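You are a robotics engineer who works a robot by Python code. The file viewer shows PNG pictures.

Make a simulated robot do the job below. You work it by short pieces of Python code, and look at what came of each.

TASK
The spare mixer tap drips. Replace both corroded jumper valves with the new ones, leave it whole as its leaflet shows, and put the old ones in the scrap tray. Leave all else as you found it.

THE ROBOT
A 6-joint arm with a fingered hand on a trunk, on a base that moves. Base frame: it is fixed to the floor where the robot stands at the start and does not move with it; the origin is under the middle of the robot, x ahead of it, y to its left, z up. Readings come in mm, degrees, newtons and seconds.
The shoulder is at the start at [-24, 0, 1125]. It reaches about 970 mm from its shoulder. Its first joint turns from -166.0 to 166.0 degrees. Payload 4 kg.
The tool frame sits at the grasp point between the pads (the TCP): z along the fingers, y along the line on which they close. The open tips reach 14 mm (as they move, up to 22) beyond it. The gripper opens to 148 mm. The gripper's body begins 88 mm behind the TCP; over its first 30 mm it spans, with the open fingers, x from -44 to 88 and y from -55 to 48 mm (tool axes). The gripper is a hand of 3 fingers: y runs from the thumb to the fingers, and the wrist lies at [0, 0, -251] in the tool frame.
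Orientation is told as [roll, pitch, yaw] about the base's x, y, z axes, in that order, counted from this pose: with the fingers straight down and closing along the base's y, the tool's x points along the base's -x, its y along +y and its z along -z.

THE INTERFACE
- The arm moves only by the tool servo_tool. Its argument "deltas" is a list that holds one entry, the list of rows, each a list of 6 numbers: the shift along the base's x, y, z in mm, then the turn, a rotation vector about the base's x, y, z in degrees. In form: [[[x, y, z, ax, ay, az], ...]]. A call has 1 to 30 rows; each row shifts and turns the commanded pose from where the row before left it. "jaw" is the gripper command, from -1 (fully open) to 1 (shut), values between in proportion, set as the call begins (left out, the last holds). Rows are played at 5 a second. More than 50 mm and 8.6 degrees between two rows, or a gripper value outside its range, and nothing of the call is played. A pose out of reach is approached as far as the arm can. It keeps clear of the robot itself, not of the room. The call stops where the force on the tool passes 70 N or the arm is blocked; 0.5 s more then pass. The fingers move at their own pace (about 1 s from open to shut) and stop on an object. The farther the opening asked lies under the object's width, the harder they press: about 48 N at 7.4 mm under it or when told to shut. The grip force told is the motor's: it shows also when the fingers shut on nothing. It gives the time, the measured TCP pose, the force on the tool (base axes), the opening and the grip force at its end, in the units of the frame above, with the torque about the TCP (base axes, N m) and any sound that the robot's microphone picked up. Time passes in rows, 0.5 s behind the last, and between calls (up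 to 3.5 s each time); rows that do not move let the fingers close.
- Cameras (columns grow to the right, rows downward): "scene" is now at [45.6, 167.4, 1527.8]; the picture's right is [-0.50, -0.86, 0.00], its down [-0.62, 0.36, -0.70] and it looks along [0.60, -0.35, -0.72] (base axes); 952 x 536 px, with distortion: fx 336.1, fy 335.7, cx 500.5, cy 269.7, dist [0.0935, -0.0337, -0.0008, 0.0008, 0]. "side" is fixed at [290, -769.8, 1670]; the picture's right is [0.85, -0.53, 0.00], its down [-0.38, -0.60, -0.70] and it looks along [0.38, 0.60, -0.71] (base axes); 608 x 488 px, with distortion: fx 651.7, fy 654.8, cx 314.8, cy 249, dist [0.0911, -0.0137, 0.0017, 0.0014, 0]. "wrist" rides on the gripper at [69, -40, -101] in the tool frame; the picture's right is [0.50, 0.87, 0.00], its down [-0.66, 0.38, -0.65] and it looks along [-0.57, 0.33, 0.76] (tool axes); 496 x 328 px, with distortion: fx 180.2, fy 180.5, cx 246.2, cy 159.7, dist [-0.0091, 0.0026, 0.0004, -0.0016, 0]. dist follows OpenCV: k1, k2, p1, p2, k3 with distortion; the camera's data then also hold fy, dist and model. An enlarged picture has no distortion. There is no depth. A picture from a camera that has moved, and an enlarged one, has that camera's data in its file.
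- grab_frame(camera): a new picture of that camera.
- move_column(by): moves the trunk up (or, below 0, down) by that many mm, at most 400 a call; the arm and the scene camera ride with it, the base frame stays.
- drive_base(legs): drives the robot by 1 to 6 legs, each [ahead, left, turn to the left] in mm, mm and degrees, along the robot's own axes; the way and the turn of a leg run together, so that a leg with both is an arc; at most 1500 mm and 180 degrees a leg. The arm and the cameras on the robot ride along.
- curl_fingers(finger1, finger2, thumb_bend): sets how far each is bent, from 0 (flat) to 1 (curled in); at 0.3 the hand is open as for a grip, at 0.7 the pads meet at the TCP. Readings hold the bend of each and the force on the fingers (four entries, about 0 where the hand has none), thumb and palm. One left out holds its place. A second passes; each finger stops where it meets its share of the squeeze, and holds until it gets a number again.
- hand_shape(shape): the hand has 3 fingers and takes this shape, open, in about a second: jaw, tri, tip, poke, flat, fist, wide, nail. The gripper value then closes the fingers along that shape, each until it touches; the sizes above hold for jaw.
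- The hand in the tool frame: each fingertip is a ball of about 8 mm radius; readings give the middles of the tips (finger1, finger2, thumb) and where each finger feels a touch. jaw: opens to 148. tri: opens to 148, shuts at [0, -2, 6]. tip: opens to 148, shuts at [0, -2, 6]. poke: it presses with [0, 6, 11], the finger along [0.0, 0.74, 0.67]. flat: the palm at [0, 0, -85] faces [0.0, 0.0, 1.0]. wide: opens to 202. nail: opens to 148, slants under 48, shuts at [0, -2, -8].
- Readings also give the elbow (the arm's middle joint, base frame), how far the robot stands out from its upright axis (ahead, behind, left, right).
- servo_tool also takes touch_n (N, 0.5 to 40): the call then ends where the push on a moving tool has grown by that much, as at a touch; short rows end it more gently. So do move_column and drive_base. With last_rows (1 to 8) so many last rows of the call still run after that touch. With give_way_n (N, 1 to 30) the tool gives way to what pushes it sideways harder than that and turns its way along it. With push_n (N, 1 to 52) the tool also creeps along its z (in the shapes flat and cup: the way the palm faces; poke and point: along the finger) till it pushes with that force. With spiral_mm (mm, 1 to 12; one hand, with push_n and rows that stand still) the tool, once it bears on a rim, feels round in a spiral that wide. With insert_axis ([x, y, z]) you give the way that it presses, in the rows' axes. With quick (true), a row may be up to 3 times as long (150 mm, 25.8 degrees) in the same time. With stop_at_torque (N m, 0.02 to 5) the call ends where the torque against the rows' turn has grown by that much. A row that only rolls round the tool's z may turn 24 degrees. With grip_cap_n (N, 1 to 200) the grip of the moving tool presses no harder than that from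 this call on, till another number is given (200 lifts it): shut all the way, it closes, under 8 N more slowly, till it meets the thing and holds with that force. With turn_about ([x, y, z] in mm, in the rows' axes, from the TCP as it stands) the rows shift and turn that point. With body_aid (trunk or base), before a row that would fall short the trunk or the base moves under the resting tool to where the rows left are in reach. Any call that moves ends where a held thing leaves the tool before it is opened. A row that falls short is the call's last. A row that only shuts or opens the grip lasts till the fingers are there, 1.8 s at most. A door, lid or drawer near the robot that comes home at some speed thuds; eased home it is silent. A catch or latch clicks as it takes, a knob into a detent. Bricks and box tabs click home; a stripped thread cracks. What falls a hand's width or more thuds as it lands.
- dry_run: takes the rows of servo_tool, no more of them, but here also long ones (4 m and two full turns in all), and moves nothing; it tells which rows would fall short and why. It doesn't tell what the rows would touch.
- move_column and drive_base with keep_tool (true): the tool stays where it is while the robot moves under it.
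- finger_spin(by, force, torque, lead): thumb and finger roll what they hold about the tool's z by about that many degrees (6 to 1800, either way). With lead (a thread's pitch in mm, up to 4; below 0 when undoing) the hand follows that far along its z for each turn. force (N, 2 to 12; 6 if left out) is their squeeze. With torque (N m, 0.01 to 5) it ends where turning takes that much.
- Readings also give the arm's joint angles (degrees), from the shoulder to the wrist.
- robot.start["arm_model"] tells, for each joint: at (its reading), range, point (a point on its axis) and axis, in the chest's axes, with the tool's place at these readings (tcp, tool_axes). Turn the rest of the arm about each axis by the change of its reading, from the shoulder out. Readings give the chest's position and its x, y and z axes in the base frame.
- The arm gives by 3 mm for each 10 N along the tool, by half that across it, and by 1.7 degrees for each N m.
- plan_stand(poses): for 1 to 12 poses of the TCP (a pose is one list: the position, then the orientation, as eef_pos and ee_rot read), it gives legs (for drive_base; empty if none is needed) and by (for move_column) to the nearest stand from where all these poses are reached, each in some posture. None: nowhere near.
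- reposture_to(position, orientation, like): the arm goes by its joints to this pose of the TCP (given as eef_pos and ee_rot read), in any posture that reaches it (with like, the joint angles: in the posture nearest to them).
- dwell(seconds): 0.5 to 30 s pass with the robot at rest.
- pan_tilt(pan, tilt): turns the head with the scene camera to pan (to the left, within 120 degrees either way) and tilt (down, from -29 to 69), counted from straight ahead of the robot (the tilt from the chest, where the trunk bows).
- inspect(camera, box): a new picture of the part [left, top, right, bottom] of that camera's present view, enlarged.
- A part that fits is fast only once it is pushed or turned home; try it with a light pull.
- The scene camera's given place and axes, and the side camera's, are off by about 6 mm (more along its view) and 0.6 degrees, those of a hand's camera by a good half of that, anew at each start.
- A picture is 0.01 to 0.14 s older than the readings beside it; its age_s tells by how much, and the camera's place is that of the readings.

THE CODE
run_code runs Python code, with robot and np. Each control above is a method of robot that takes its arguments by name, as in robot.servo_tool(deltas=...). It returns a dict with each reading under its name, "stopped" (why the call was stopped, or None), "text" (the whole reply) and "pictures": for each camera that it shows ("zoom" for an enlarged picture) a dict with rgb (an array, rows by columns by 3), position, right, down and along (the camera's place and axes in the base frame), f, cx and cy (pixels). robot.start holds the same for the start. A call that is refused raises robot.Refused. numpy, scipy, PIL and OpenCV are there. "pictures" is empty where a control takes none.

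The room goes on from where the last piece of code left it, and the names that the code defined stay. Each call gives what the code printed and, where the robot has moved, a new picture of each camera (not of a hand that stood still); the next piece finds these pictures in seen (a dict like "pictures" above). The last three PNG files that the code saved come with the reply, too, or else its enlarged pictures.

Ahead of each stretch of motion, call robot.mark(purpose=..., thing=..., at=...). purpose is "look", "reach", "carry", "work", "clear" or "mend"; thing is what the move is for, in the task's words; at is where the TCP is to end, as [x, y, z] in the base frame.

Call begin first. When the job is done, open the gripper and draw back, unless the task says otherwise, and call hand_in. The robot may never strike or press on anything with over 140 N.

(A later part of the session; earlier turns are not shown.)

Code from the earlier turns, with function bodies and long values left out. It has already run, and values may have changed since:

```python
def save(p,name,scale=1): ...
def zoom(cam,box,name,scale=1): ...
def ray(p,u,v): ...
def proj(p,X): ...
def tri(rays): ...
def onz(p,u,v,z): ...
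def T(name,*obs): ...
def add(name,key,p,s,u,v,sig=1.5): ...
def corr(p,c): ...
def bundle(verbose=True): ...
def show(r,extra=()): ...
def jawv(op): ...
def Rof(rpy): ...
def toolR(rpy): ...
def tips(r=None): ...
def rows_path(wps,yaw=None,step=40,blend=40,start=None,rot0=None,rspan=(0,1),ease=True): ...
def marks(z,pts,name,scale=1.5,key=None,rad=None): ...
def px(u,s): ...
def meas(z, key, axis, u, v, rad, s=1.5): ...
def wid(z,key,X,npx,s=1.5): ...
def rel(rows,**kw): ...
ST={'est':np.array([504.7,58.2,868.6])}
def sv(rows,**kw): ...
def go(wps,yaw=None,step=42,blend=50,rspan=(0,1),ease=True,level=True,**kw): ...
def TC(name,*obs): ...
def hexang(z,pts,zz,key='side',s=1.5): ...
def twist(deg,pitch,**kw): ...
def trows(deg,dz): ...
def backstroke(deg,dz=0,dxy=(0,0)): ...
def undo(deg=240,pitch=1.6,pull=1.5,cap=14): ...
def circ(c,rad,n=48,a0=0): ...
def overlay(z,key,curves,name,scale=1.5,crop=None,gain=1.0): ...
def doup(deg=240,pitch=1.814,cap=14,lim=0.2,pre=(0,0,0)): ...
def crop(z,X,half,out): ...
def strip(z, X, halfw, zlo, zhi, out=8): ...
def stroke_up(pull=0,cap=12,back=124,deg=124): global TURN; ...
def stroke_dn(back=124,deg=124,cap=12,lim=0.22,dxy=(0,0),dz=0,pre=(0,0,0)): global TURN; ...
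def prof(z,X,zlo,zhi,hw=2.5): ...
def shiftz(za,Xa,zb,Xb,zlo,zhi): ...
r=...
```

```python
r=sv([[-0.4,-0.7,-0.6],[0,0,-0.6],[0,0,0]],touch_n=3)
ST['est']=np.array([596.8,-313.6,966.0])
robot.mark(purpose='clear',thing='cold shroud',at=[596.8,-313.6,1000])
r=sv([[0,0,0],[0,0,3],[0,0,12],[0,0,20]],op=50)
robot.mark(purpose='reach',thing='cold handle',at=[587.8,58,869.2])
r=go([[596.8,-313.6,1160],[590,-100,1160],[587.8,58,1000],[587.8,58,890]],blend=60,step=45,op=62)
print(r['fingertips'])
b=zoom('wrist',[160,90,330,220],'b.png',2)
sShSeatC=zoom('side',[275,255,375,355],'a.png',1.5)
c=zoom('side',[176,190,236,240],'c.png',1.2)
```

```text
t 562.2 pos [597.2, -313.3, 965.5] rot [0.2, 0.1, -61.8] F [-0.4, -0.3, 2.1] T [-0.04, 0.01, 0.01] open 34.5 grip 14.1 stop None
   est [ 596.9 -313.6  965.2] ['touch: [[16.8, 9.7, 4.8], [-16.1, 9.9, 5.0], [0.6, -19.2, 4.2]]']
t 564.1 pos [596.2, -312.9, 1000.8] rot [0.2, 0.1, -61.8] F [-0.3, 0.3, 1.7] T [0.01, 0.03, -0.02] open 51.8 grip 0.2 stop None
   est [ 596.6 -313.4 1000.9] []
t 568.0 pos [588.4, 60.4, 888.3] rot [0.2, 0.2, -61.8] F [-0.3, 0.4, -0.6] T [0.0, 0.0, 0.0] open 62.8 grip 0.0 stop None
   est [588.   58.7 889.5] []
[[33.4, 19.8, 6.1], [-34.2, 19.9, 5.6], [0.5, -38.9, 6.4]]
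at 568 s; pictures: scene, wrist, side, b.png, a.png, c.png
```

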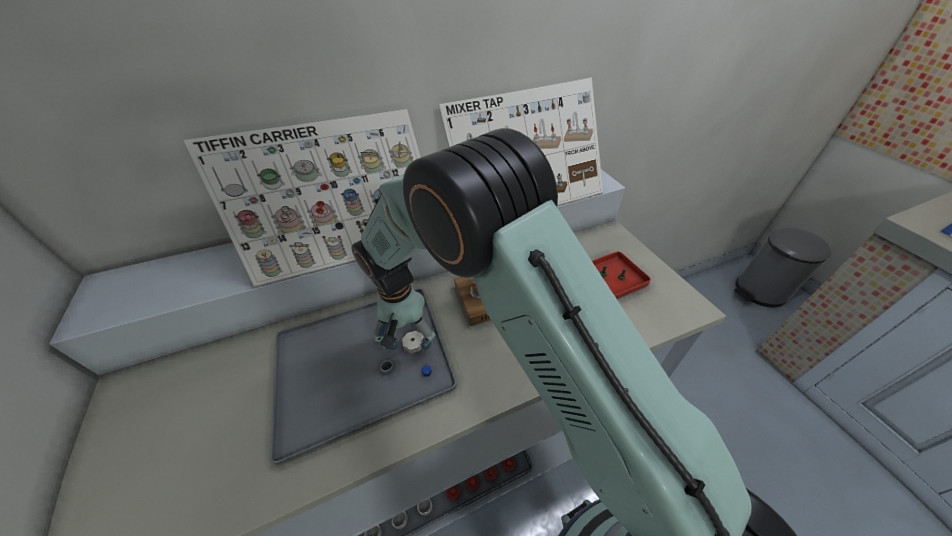

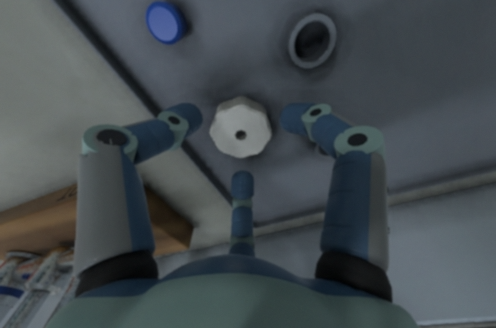

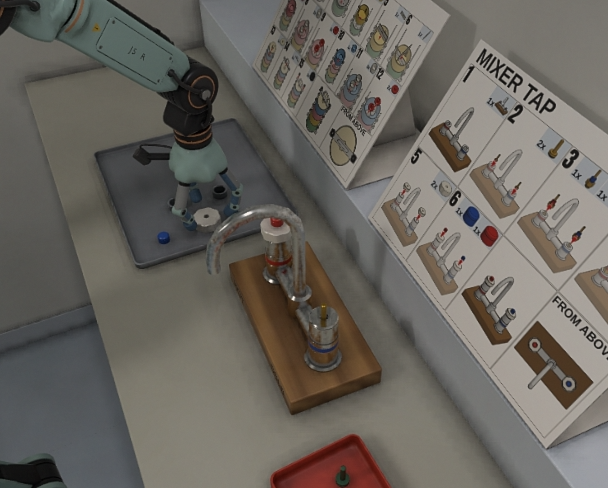

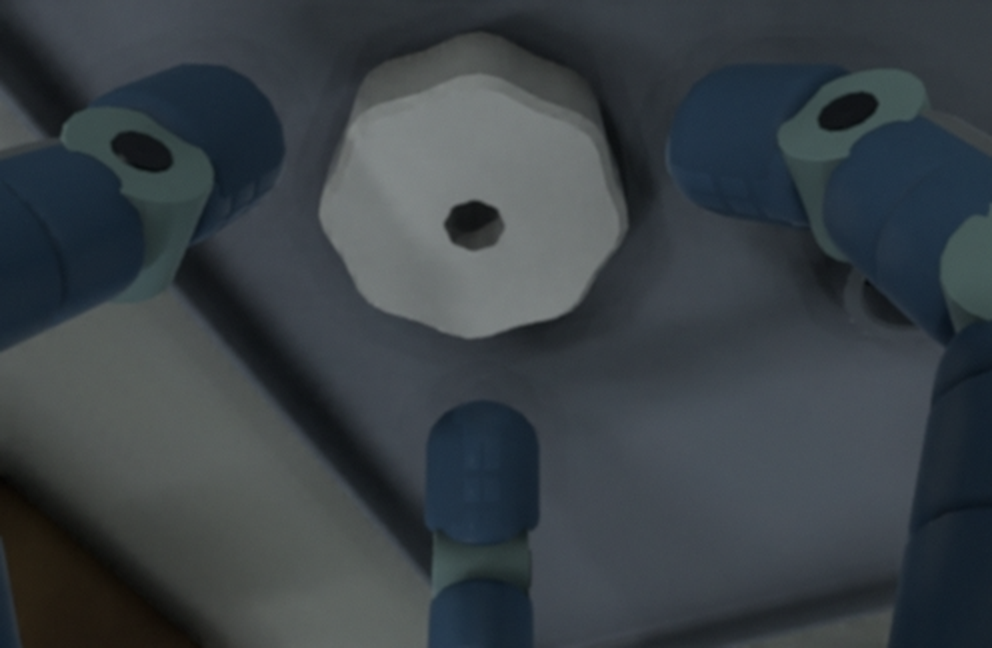

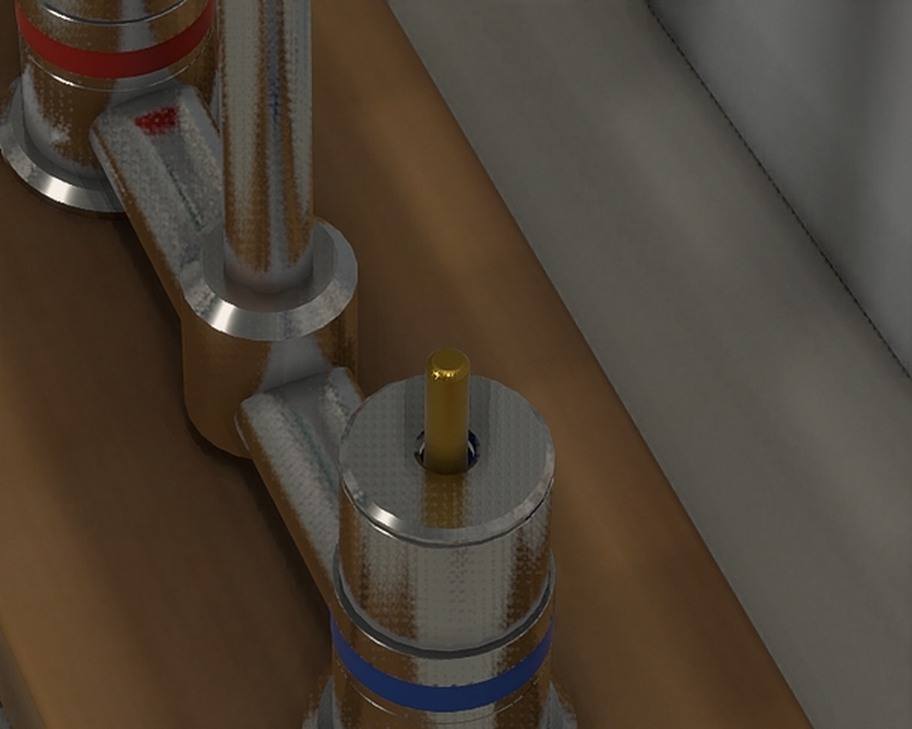

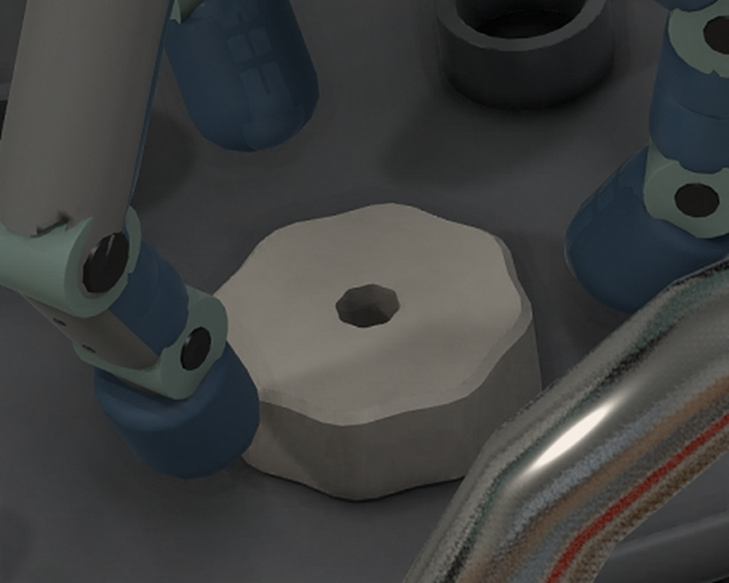

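```python
robot.mark(purpose='reach',thing='cold handle',at=[587.7,57.8,869.4])
r=sv([[-0.2,-0.9,-5],[0,0,-8.5],[0,0,-4.8],[0,0,-1.5]],op=58)
r=sv([[0,0,0]]*4,jaw=1,grip_cap_n=16)
print(r['fingertips'],r['finger forces'])
if min(r['finger forces'][0],r['finger forces'][1],r['finger forces'][4])>4:
    robot.mark(purpose='carry',thing='cold handle',at=[597.1,-314,990.6])
    x,y=ST['est'][:2]
    r=go([[x,y,1000],[590,-100,1160],[597.1,-314,1160],[597.1,-314,1022.5]],blend=60,step=45)
    print(r['fingertips'],r['finger forces'])
b=zoom('wrist',[160,90,330,220],'b.png',2)
sHd2=zoom('side',[275,255,375,355],'a.png',1.5)
cHd2=zoom('scene',[515,215,585,285],'c.png',1.2)
```

```text
t 569.1 pos [588.5, 58.5, 871.1] rot [0.1, 0.2, -61.8] F [0.0, -0.3, 0.5] T [0.02, -0.01, -0.01] open 56.6 grip 0.1 stop None
   est [588.   58.  870.1] []
t 570.5 pos [588.6, 58.5, 871.2] rot [0.2, 0.2, -61.8] F [0.2, -0.5, 0.3] T [-0.02, 0.04, 0.01] open 42.9 grip 15.9 stop None
   est [588.2  58.2 870.4] ['mean force: [0.07, 0.17, 0.0]', 'touch: [[20.3, 11.8, 5.9], [-21.4, 10.9, 5.1], [0.5, -24.7, 6.1]]']
[[24.8, 15.2, 6.8], [-24.9, 13.5, 5.2], [0.0, -29.0, 5.8]] [14.2, 14.2, 0.0, 0.0, 14.2, 0.0]
t 574.4 pos [597.3, -315.0, 1021.4] rot [-0.2, -0.1, -61.9] F [0.7, -0.5, -1.0] T [0.03, -0.01, -0.02] open 43.0 grip 16.2 stop None
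   est [ 597.2 -314.3 1022.2] ['touch: [[19.4, 12.5, 5.3], [-20.6, 11.3, 5.9], [-0.5, -23.8, 6.0]]']
[[24.8, 14.6, 6.2], [-24.9, 13.5, 5.2], [-0.1, -29.5, 5.1]] [14.1, 14.1, 0.1, 0.1, 13.9, 0.0]
at 574 s; pictures: scene, wrist, side, b.png, a.png, c.png
```

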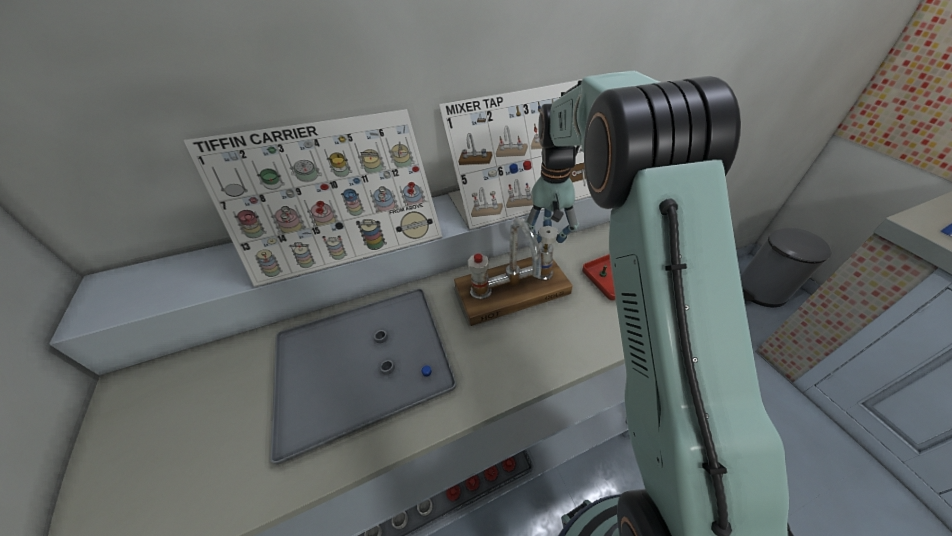

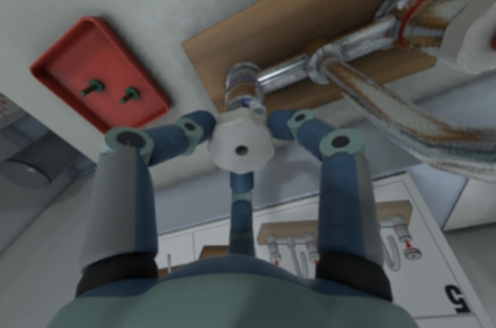

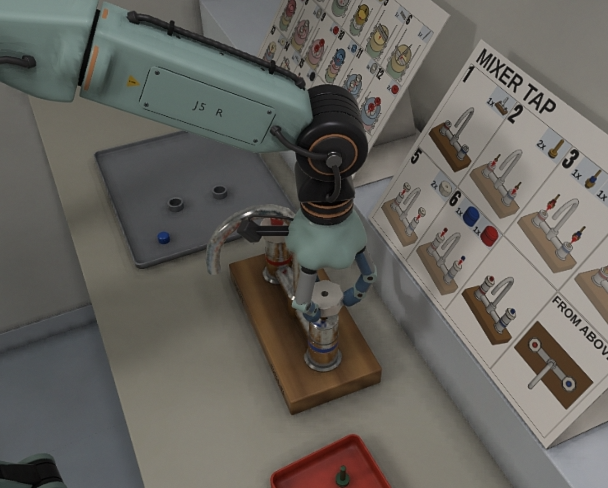

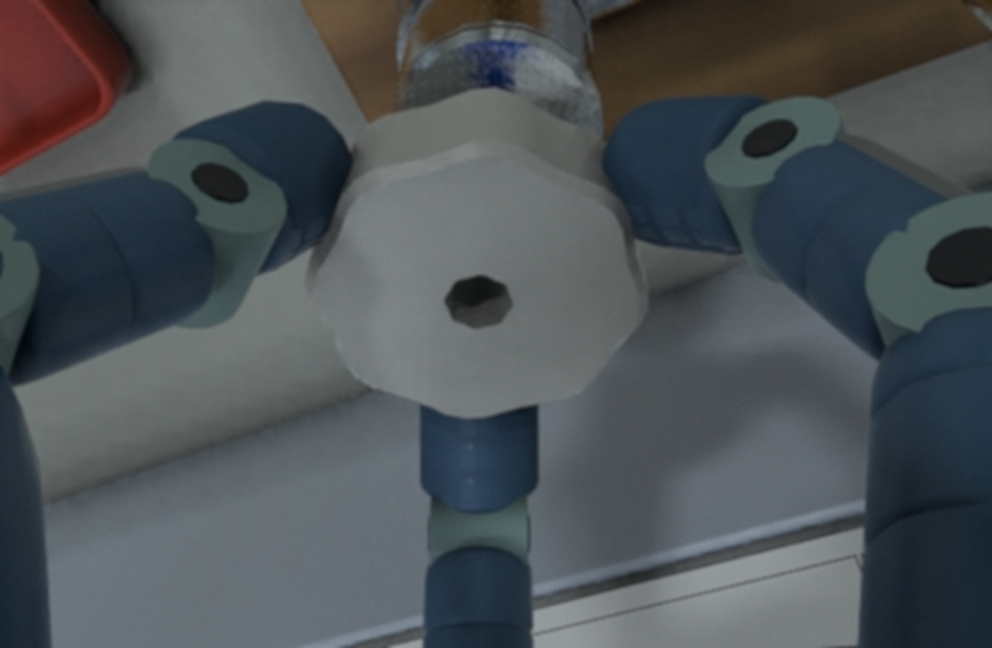

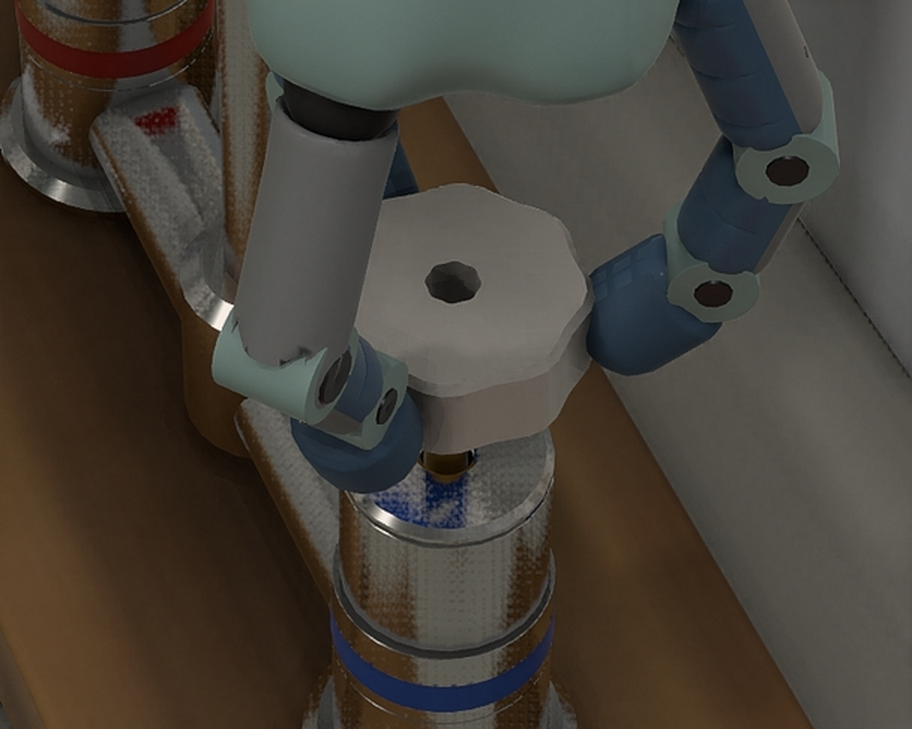

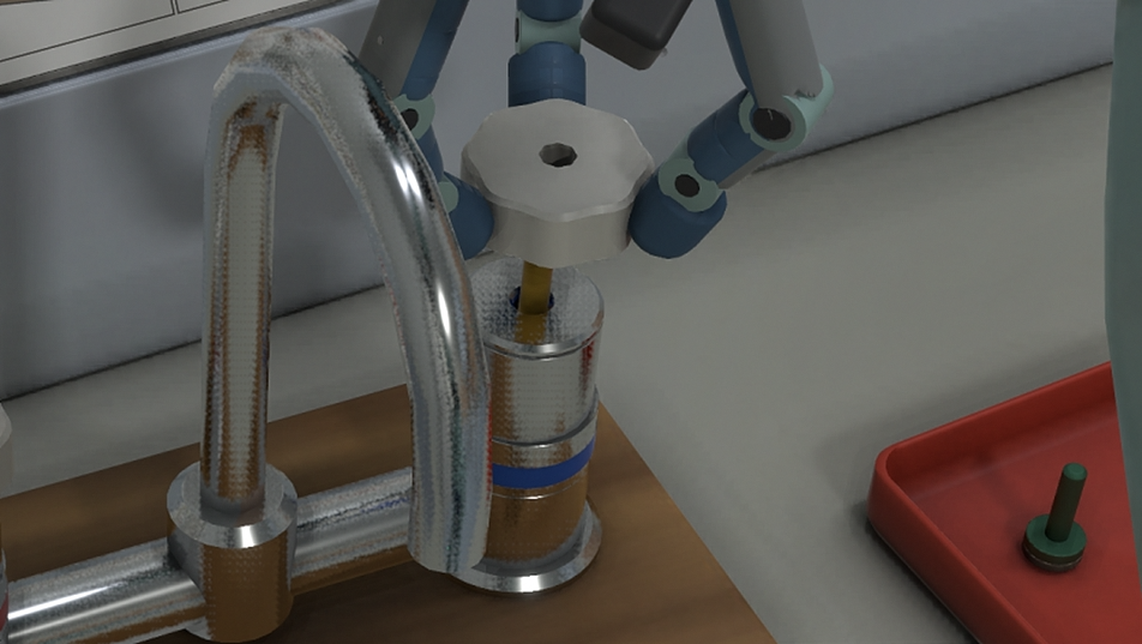

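```python
r=sv([[0.6,2.0,-0.8],[0,0,-1.5],[0,0,-2],[0,0,-2.5],[0,0,-3],[0,0,-5],[0,0,-5],[0,0,-5],[0,0,-3],[0,0,-2],[0,0,-1.2],[0,0,-1],[0,0,-0.7],[0,0,0]],touch_n=3)
print(r['fingertips'],r['finger forces'])
b=zoom('wrist',[160,90,330,220],'b.png',2)
a=zoom('side',[275,255,375,355],'a.png',1.5)
```

```text
t 577.4 pos [597.3, -313.4, 988.8] rot [-0.3, -0.1, -61.9] F [0.3, -0.8, 2.8] T [-0.01, 0.02, -0.05] open 43.5 grip 16.3 stop None
   est [ 597.6 -312.6  989.3] ['touch: [[19.2, 12.1, 5.6], [-21.3, 11.1, 5.2], [-0.2, -24.6, 6.0]]']
[[24.8, 14.2, 5.5], [-24.5, 12.9, 5.3], [-1.0, -28.8, 5.6]] [15.6, 15.0, 0.1, 0.1, 15.9, 0.0]
at 577 s; pictures: scene, wrist, side, b.png, a.png
```

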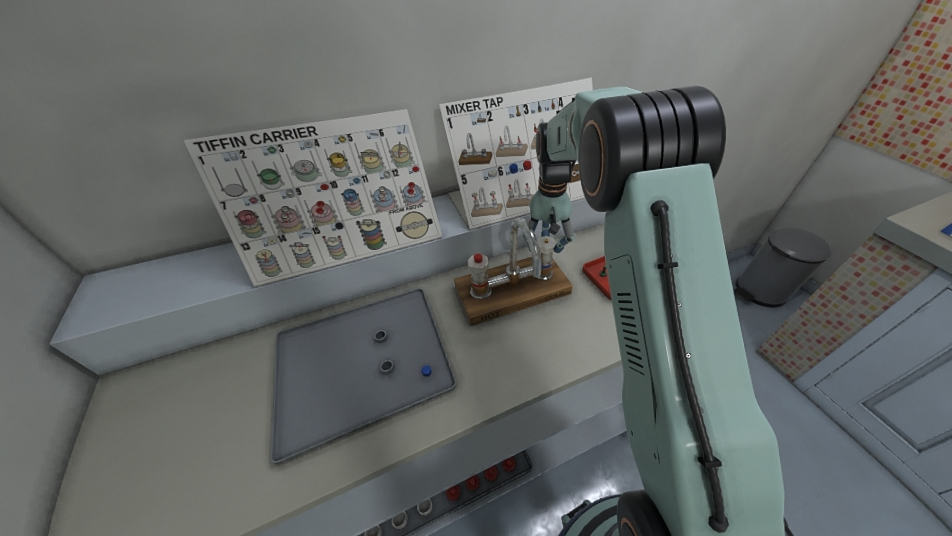

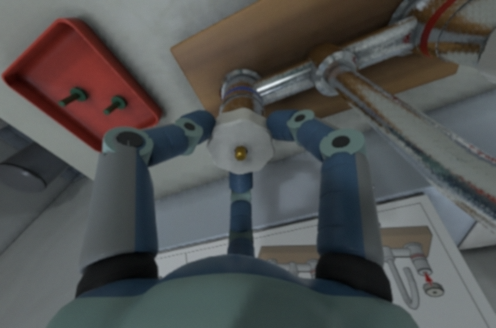

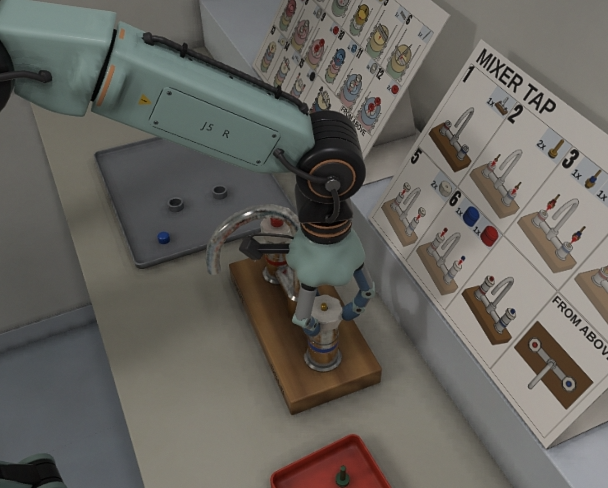

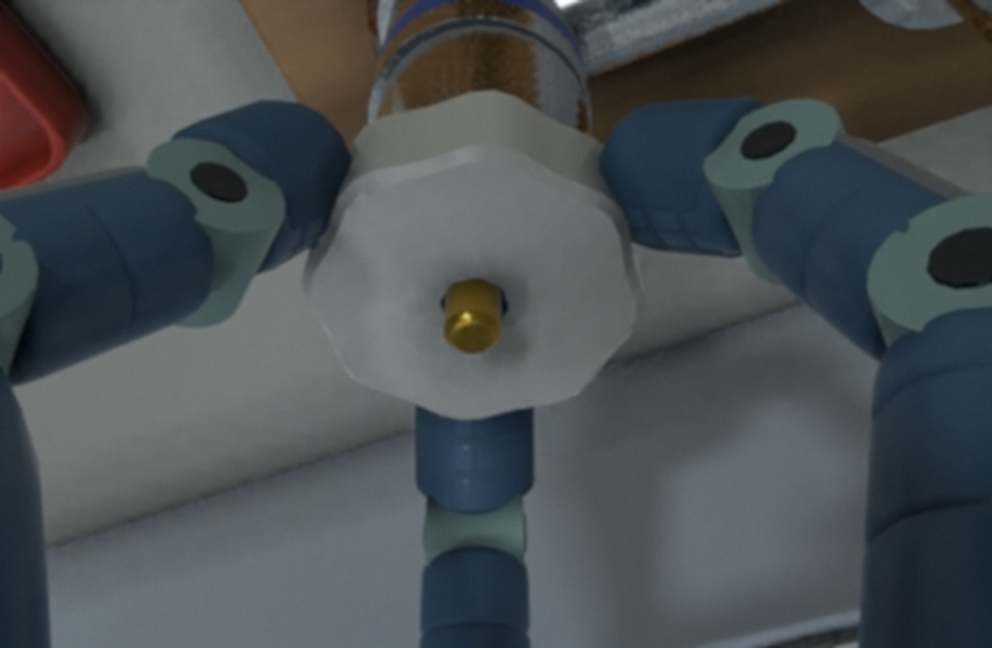

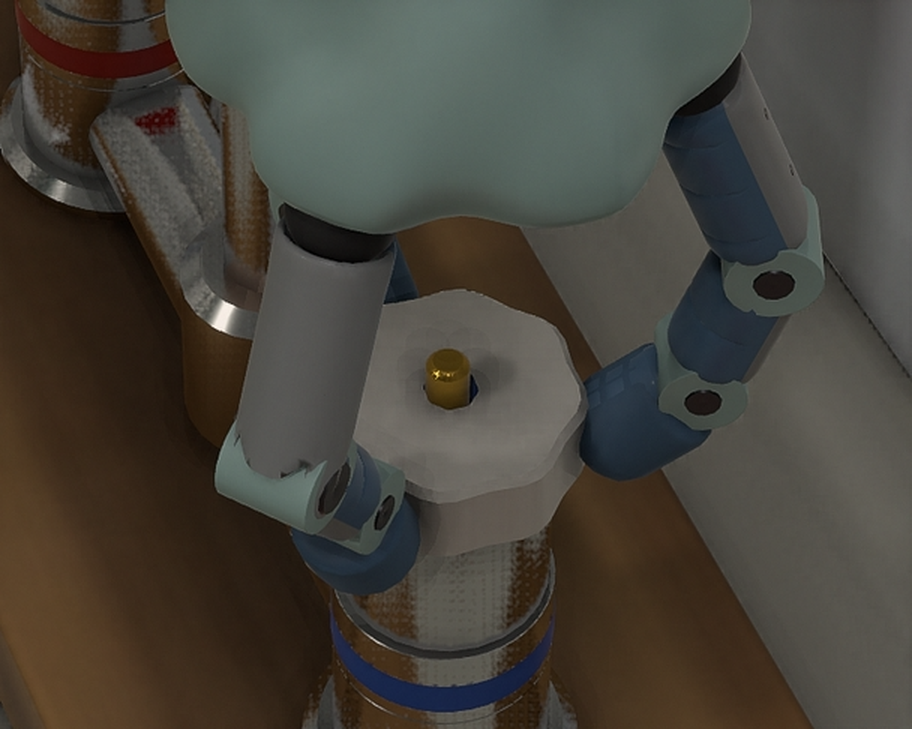

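```python
robot.mark(purpose='clear',thing='cold handle',at=[597.5,-313,1024])
r=sv([[0,0,0.5],[0,0,3],[0,0,12],[0,0,20]],op=58)
robot.mark(purpose='reach',thing='blue cap',at=[504.9,58.2,870])
r=go([[597.5,-313,1160],[545,-100,1160],[504.9,58.2,990],[504.9,58.2,888]],blend=60,step=45,op=32)
print(r['fingertips'])
b=zoom('wrist',[160,90,330,220],'b.png',2)
sHdSeatC=zoom('side',[275,255,375,355],'a.png',1.5)
c=zoom('side',[133,205,193,255],'c.png',1.2)
```

```text
t 579.2 pos [596.6, -313.0, 1023.9] rot [-0.2, -0.2, -61.9] F [0.0, -0.5, -0.3] T [-0.02, -0.01, 0.02] open 59.2 grip 0.0 stop None
   est [ 597.3 -312.7 1024.5] []
t 583.0 pos [504.1, 57.0, 888.2] rot [0.2, 0.2, -61.9] F [0.7, 0.3, 0.0] T [-0.04, 0.0, -0.01] open 31.7 grip 0.0 stop None
   est [504.7  57.8 888.1] []
[[21.0, 12.1, 6.4], [-21.1, 11.3, 5.7], [-0.2, -23.9, 6.2]]
at 583 s; pictures: scene, wrist, side, b.png, a.png, c.png
```

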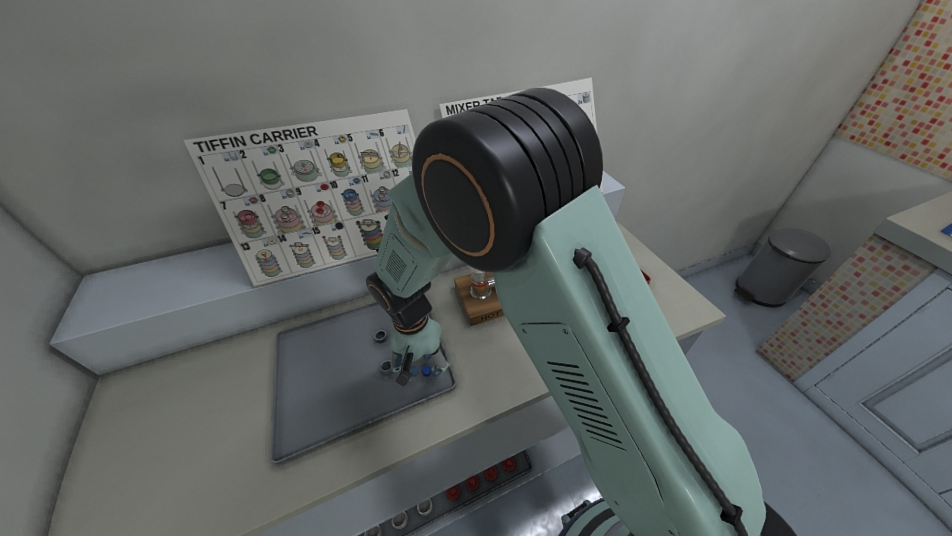

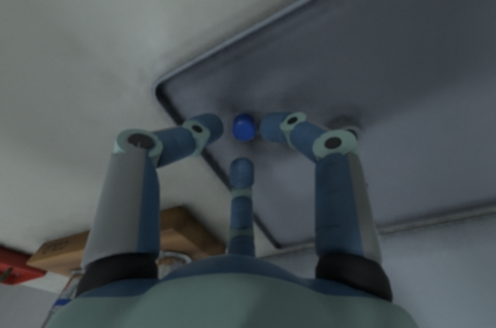

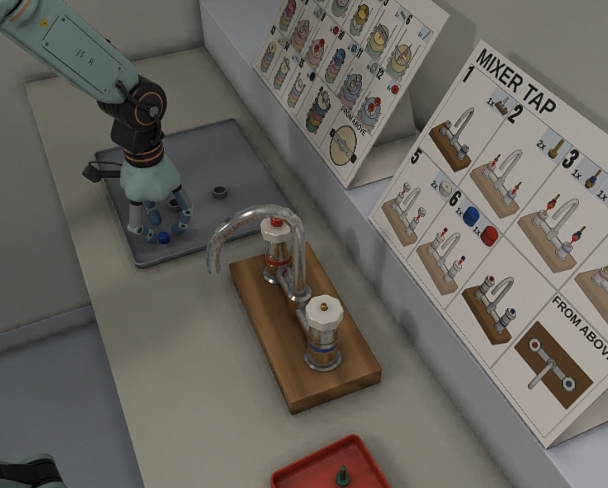

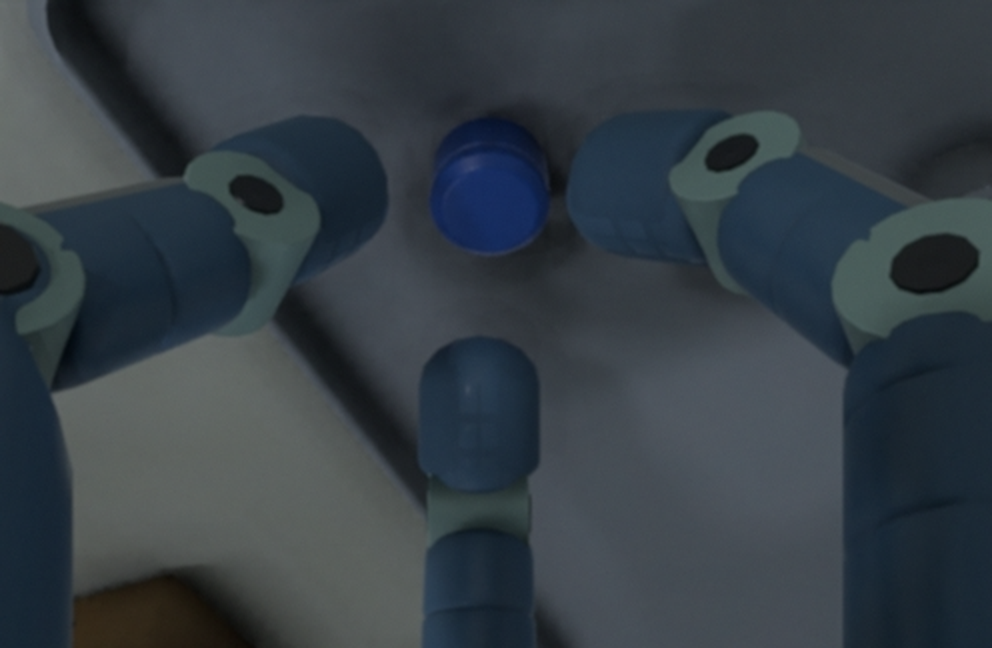

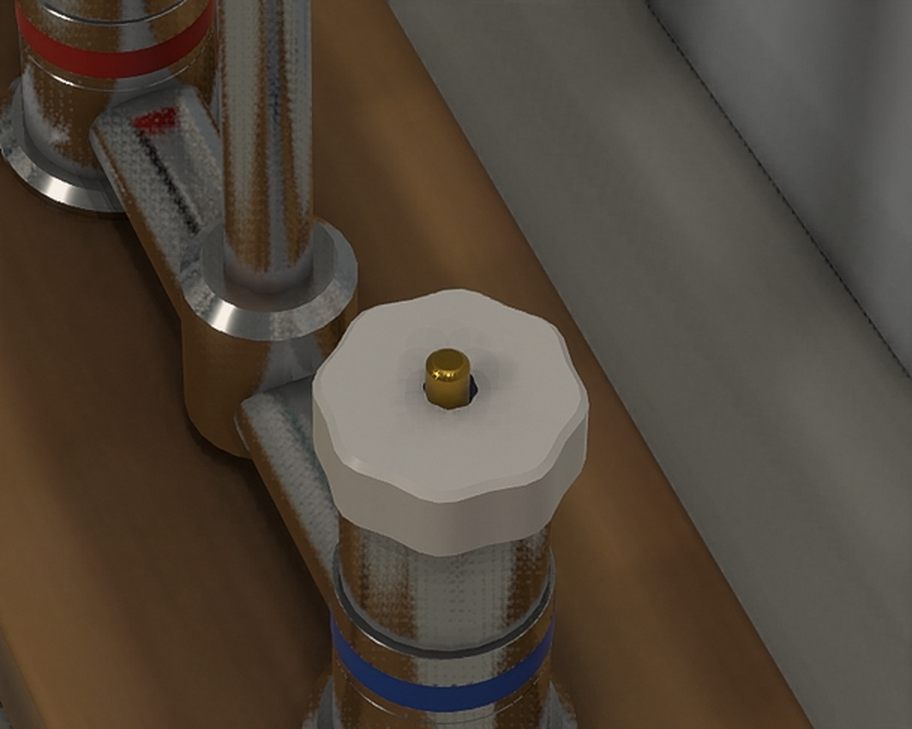

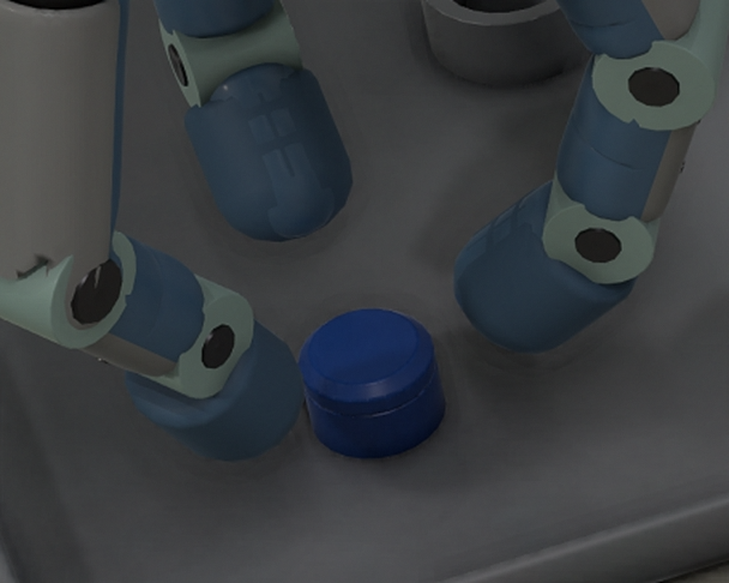

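```python
robot.mark(purpose='reach',thing='blue cap',at=[505.4,59,869.8])
r=sv([[0.7,1.2,-5],[0,0,-8],[0,0,-4],[0,0,-1.3]],op=28)
r=sv([[0,0,0]]*4,jaw=1,grip_cap_n=20)
print(r['fingertips'],r['finger forces'])
wCapG=zoom('wrist',[160,90,330,220],'c.png',2)
if min(r['finger forces'][0],r['finger forces'][1],r['finger forces'][4])>4:
    robot.mark(purpose='carry',thing='blue cap',at=[597.3,-313.6,1009])
    x,y=ST['est'][:2]
    r=go([[x,y,990],[545,-100,1160],[597.3,-313.6,1160],[597.3,-313.6,1024]],blend=60,step=45)
    print(r['fingertips'],r['finger forces'])
wCap2=zoom('wrist',[160,90,330,220],'b.png',2)
sCap2=zoom('side',[275,255,375,355],'a.png',1.5)
cCap2=zoom('scene',[515,215,585,285],'c.png',1.2)
```

```text
t 584.2 pos [504.9, 57.9, 870.6] rot [0.3, 0.2, -61.9] F [-0.6, -0.7, 0.1] T [-0.01, -0.01, 0.01] open 27.3 grip 0.1 stop None
   est [505.2  58.7 870. ] []
t 586.0 pos [505.0, 57.9, 870.5] rot [0.3, 0.2, -61.9] F [0.5, 0.7, -0.9] T [0.04, 0.0, -0.03] open 16.1 grip 20.1 stop None
   est [505.2  58.5 870.2] ['mean force: [-0.16, -0.18, 0.09]', 'touch: [[8.2, 5.1, 4.9], [-8.3, 6.2, 5.0], [-0.4, -9.6, 5.5]]']
[[12.1, 7.2, 4.8], [-14.2, 7.2, 5.1], [0.8, -14.2, 5.2]] [17.1, 17.4, 0.0, 0.1, 16.9, 0.1]
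t 589.8 pos [597.7, -312.6, 1024.4] rot [-0.2, -0.1, -61.7] F [0.2, -0.1, -0.7] T [-0.02, -0.05, -0.01] open 16.2 grip 19.9 stop None
   est [ 597.4 -313.3 1024.1] ['touch: [[8.0, 5.4, 4.6], [-9.2, 5.9, 4.9], [0.1, -9.2, 4.6]]']
[[12.1, 7.2, 4.8], [-14.2, 7.9, 5.4], [0.8, -14.2, 5.2]] [18.7, 19.0, 0.0, 0.0, 15.8, 0.0]
at 590 s; pictures: scene, wrist, side, b.png, a.png, c.png
```

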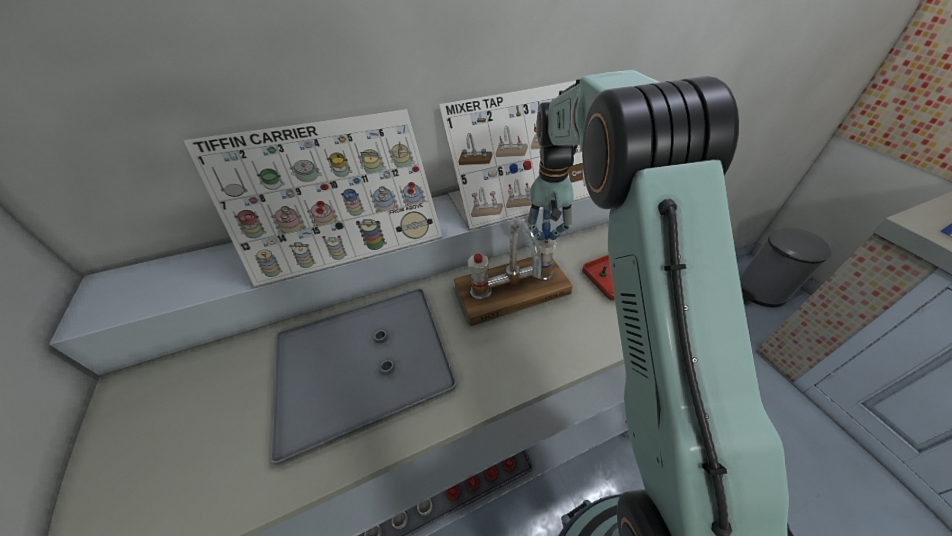

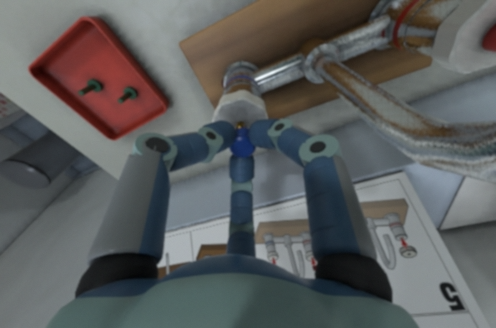

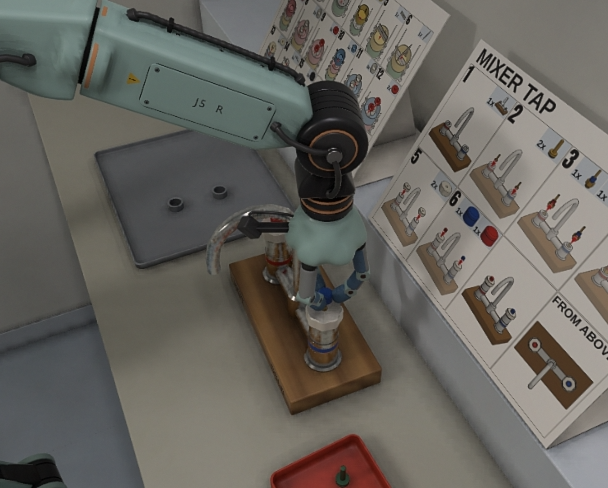

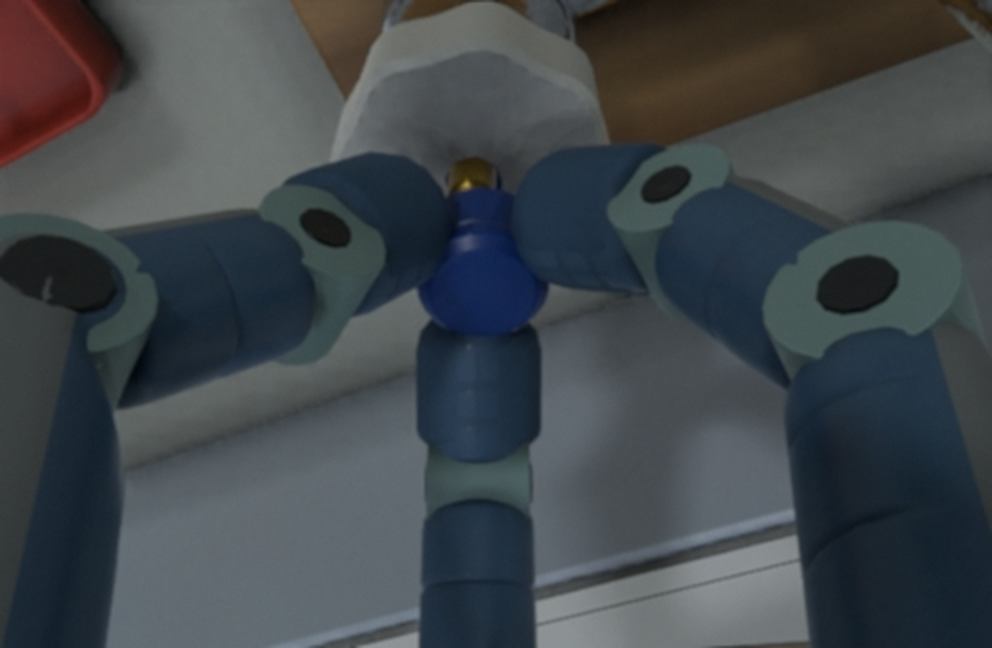

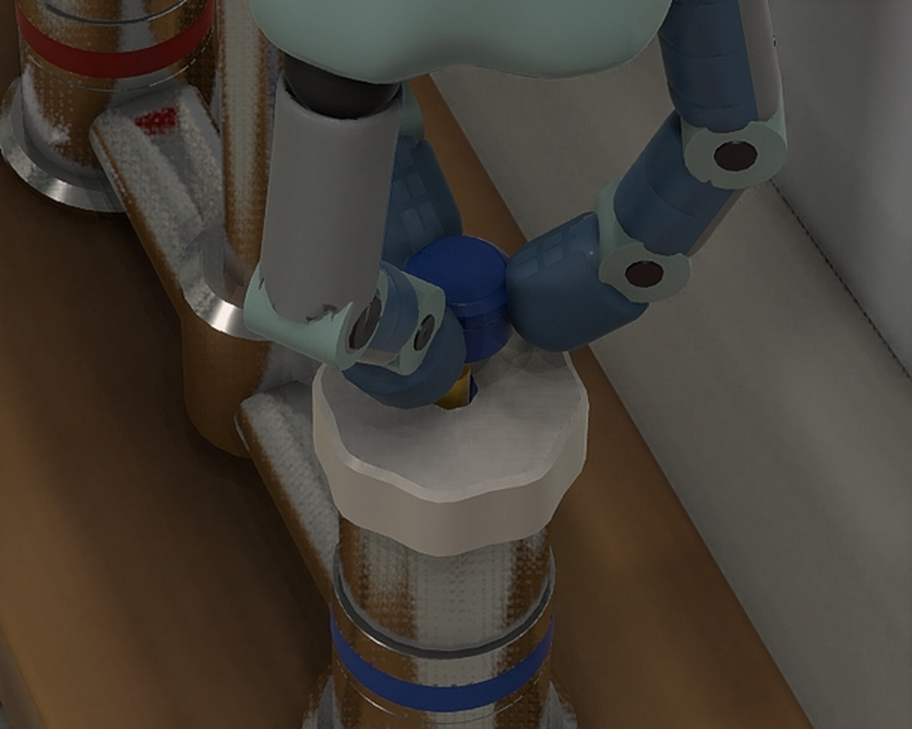

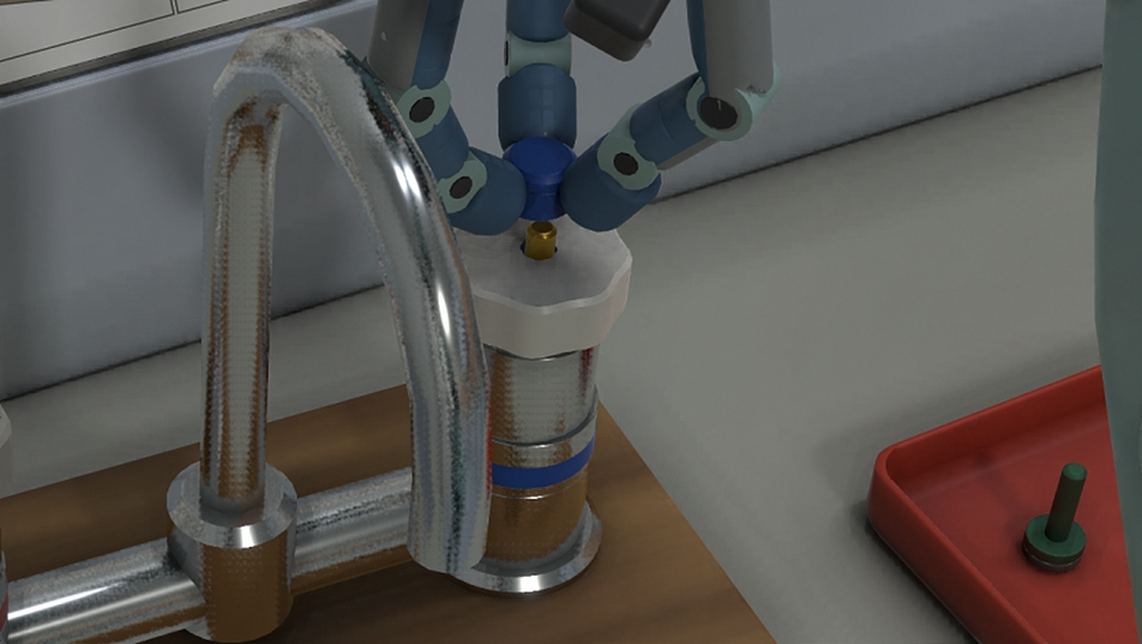

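```python
robot.mark(purpose='work',thing='blue cap',at=[595.1,-313.8,1008])
r=sv([[-2.3,-0.5,-1.5],[0,0,-2],[0,0,-2],[0,0,-2.5],[0,0,-3],[0,0,-2],[0,0,-1.5],[0,0,-1],[0,0,-1],[0,0,0]],touch_n=4)
print(r['fingertips'],r['finger forces'])
b=zoom('wrist',[160,90,330,220],'b.png',2)
sCap3=zoom('side',[275,255,375,355],'a.png',1.5)
c=zoom('scene',[515,215,585,285],'c.png',1.2)
```

```text
t 592.0 pos [594.7, -313.3, 1008.4] rot [-0.1, -0.1, -61.7] F [0.2, -0.5, 2.4] T [-0.02, 0.02, -0.03] open 16.1 grip 20.1 stop None
   est [ 595.  -313.7 1007.9] ['touch: [[7.6, 5.9, 5.6], [-8.9, 6.4, 3.3], [0.4, -8.1, 4.4]]']
[[12.1, 7.2, 4.8], [-13.0, 7.9, 4.7], [0.0, -12.3, 5.3]] [19.7, 20.5, 0.0, 0.0, 15.3, 0.0]
at 592 s; pictures: scene, wrist, side, b.png, a.png, c.png
```

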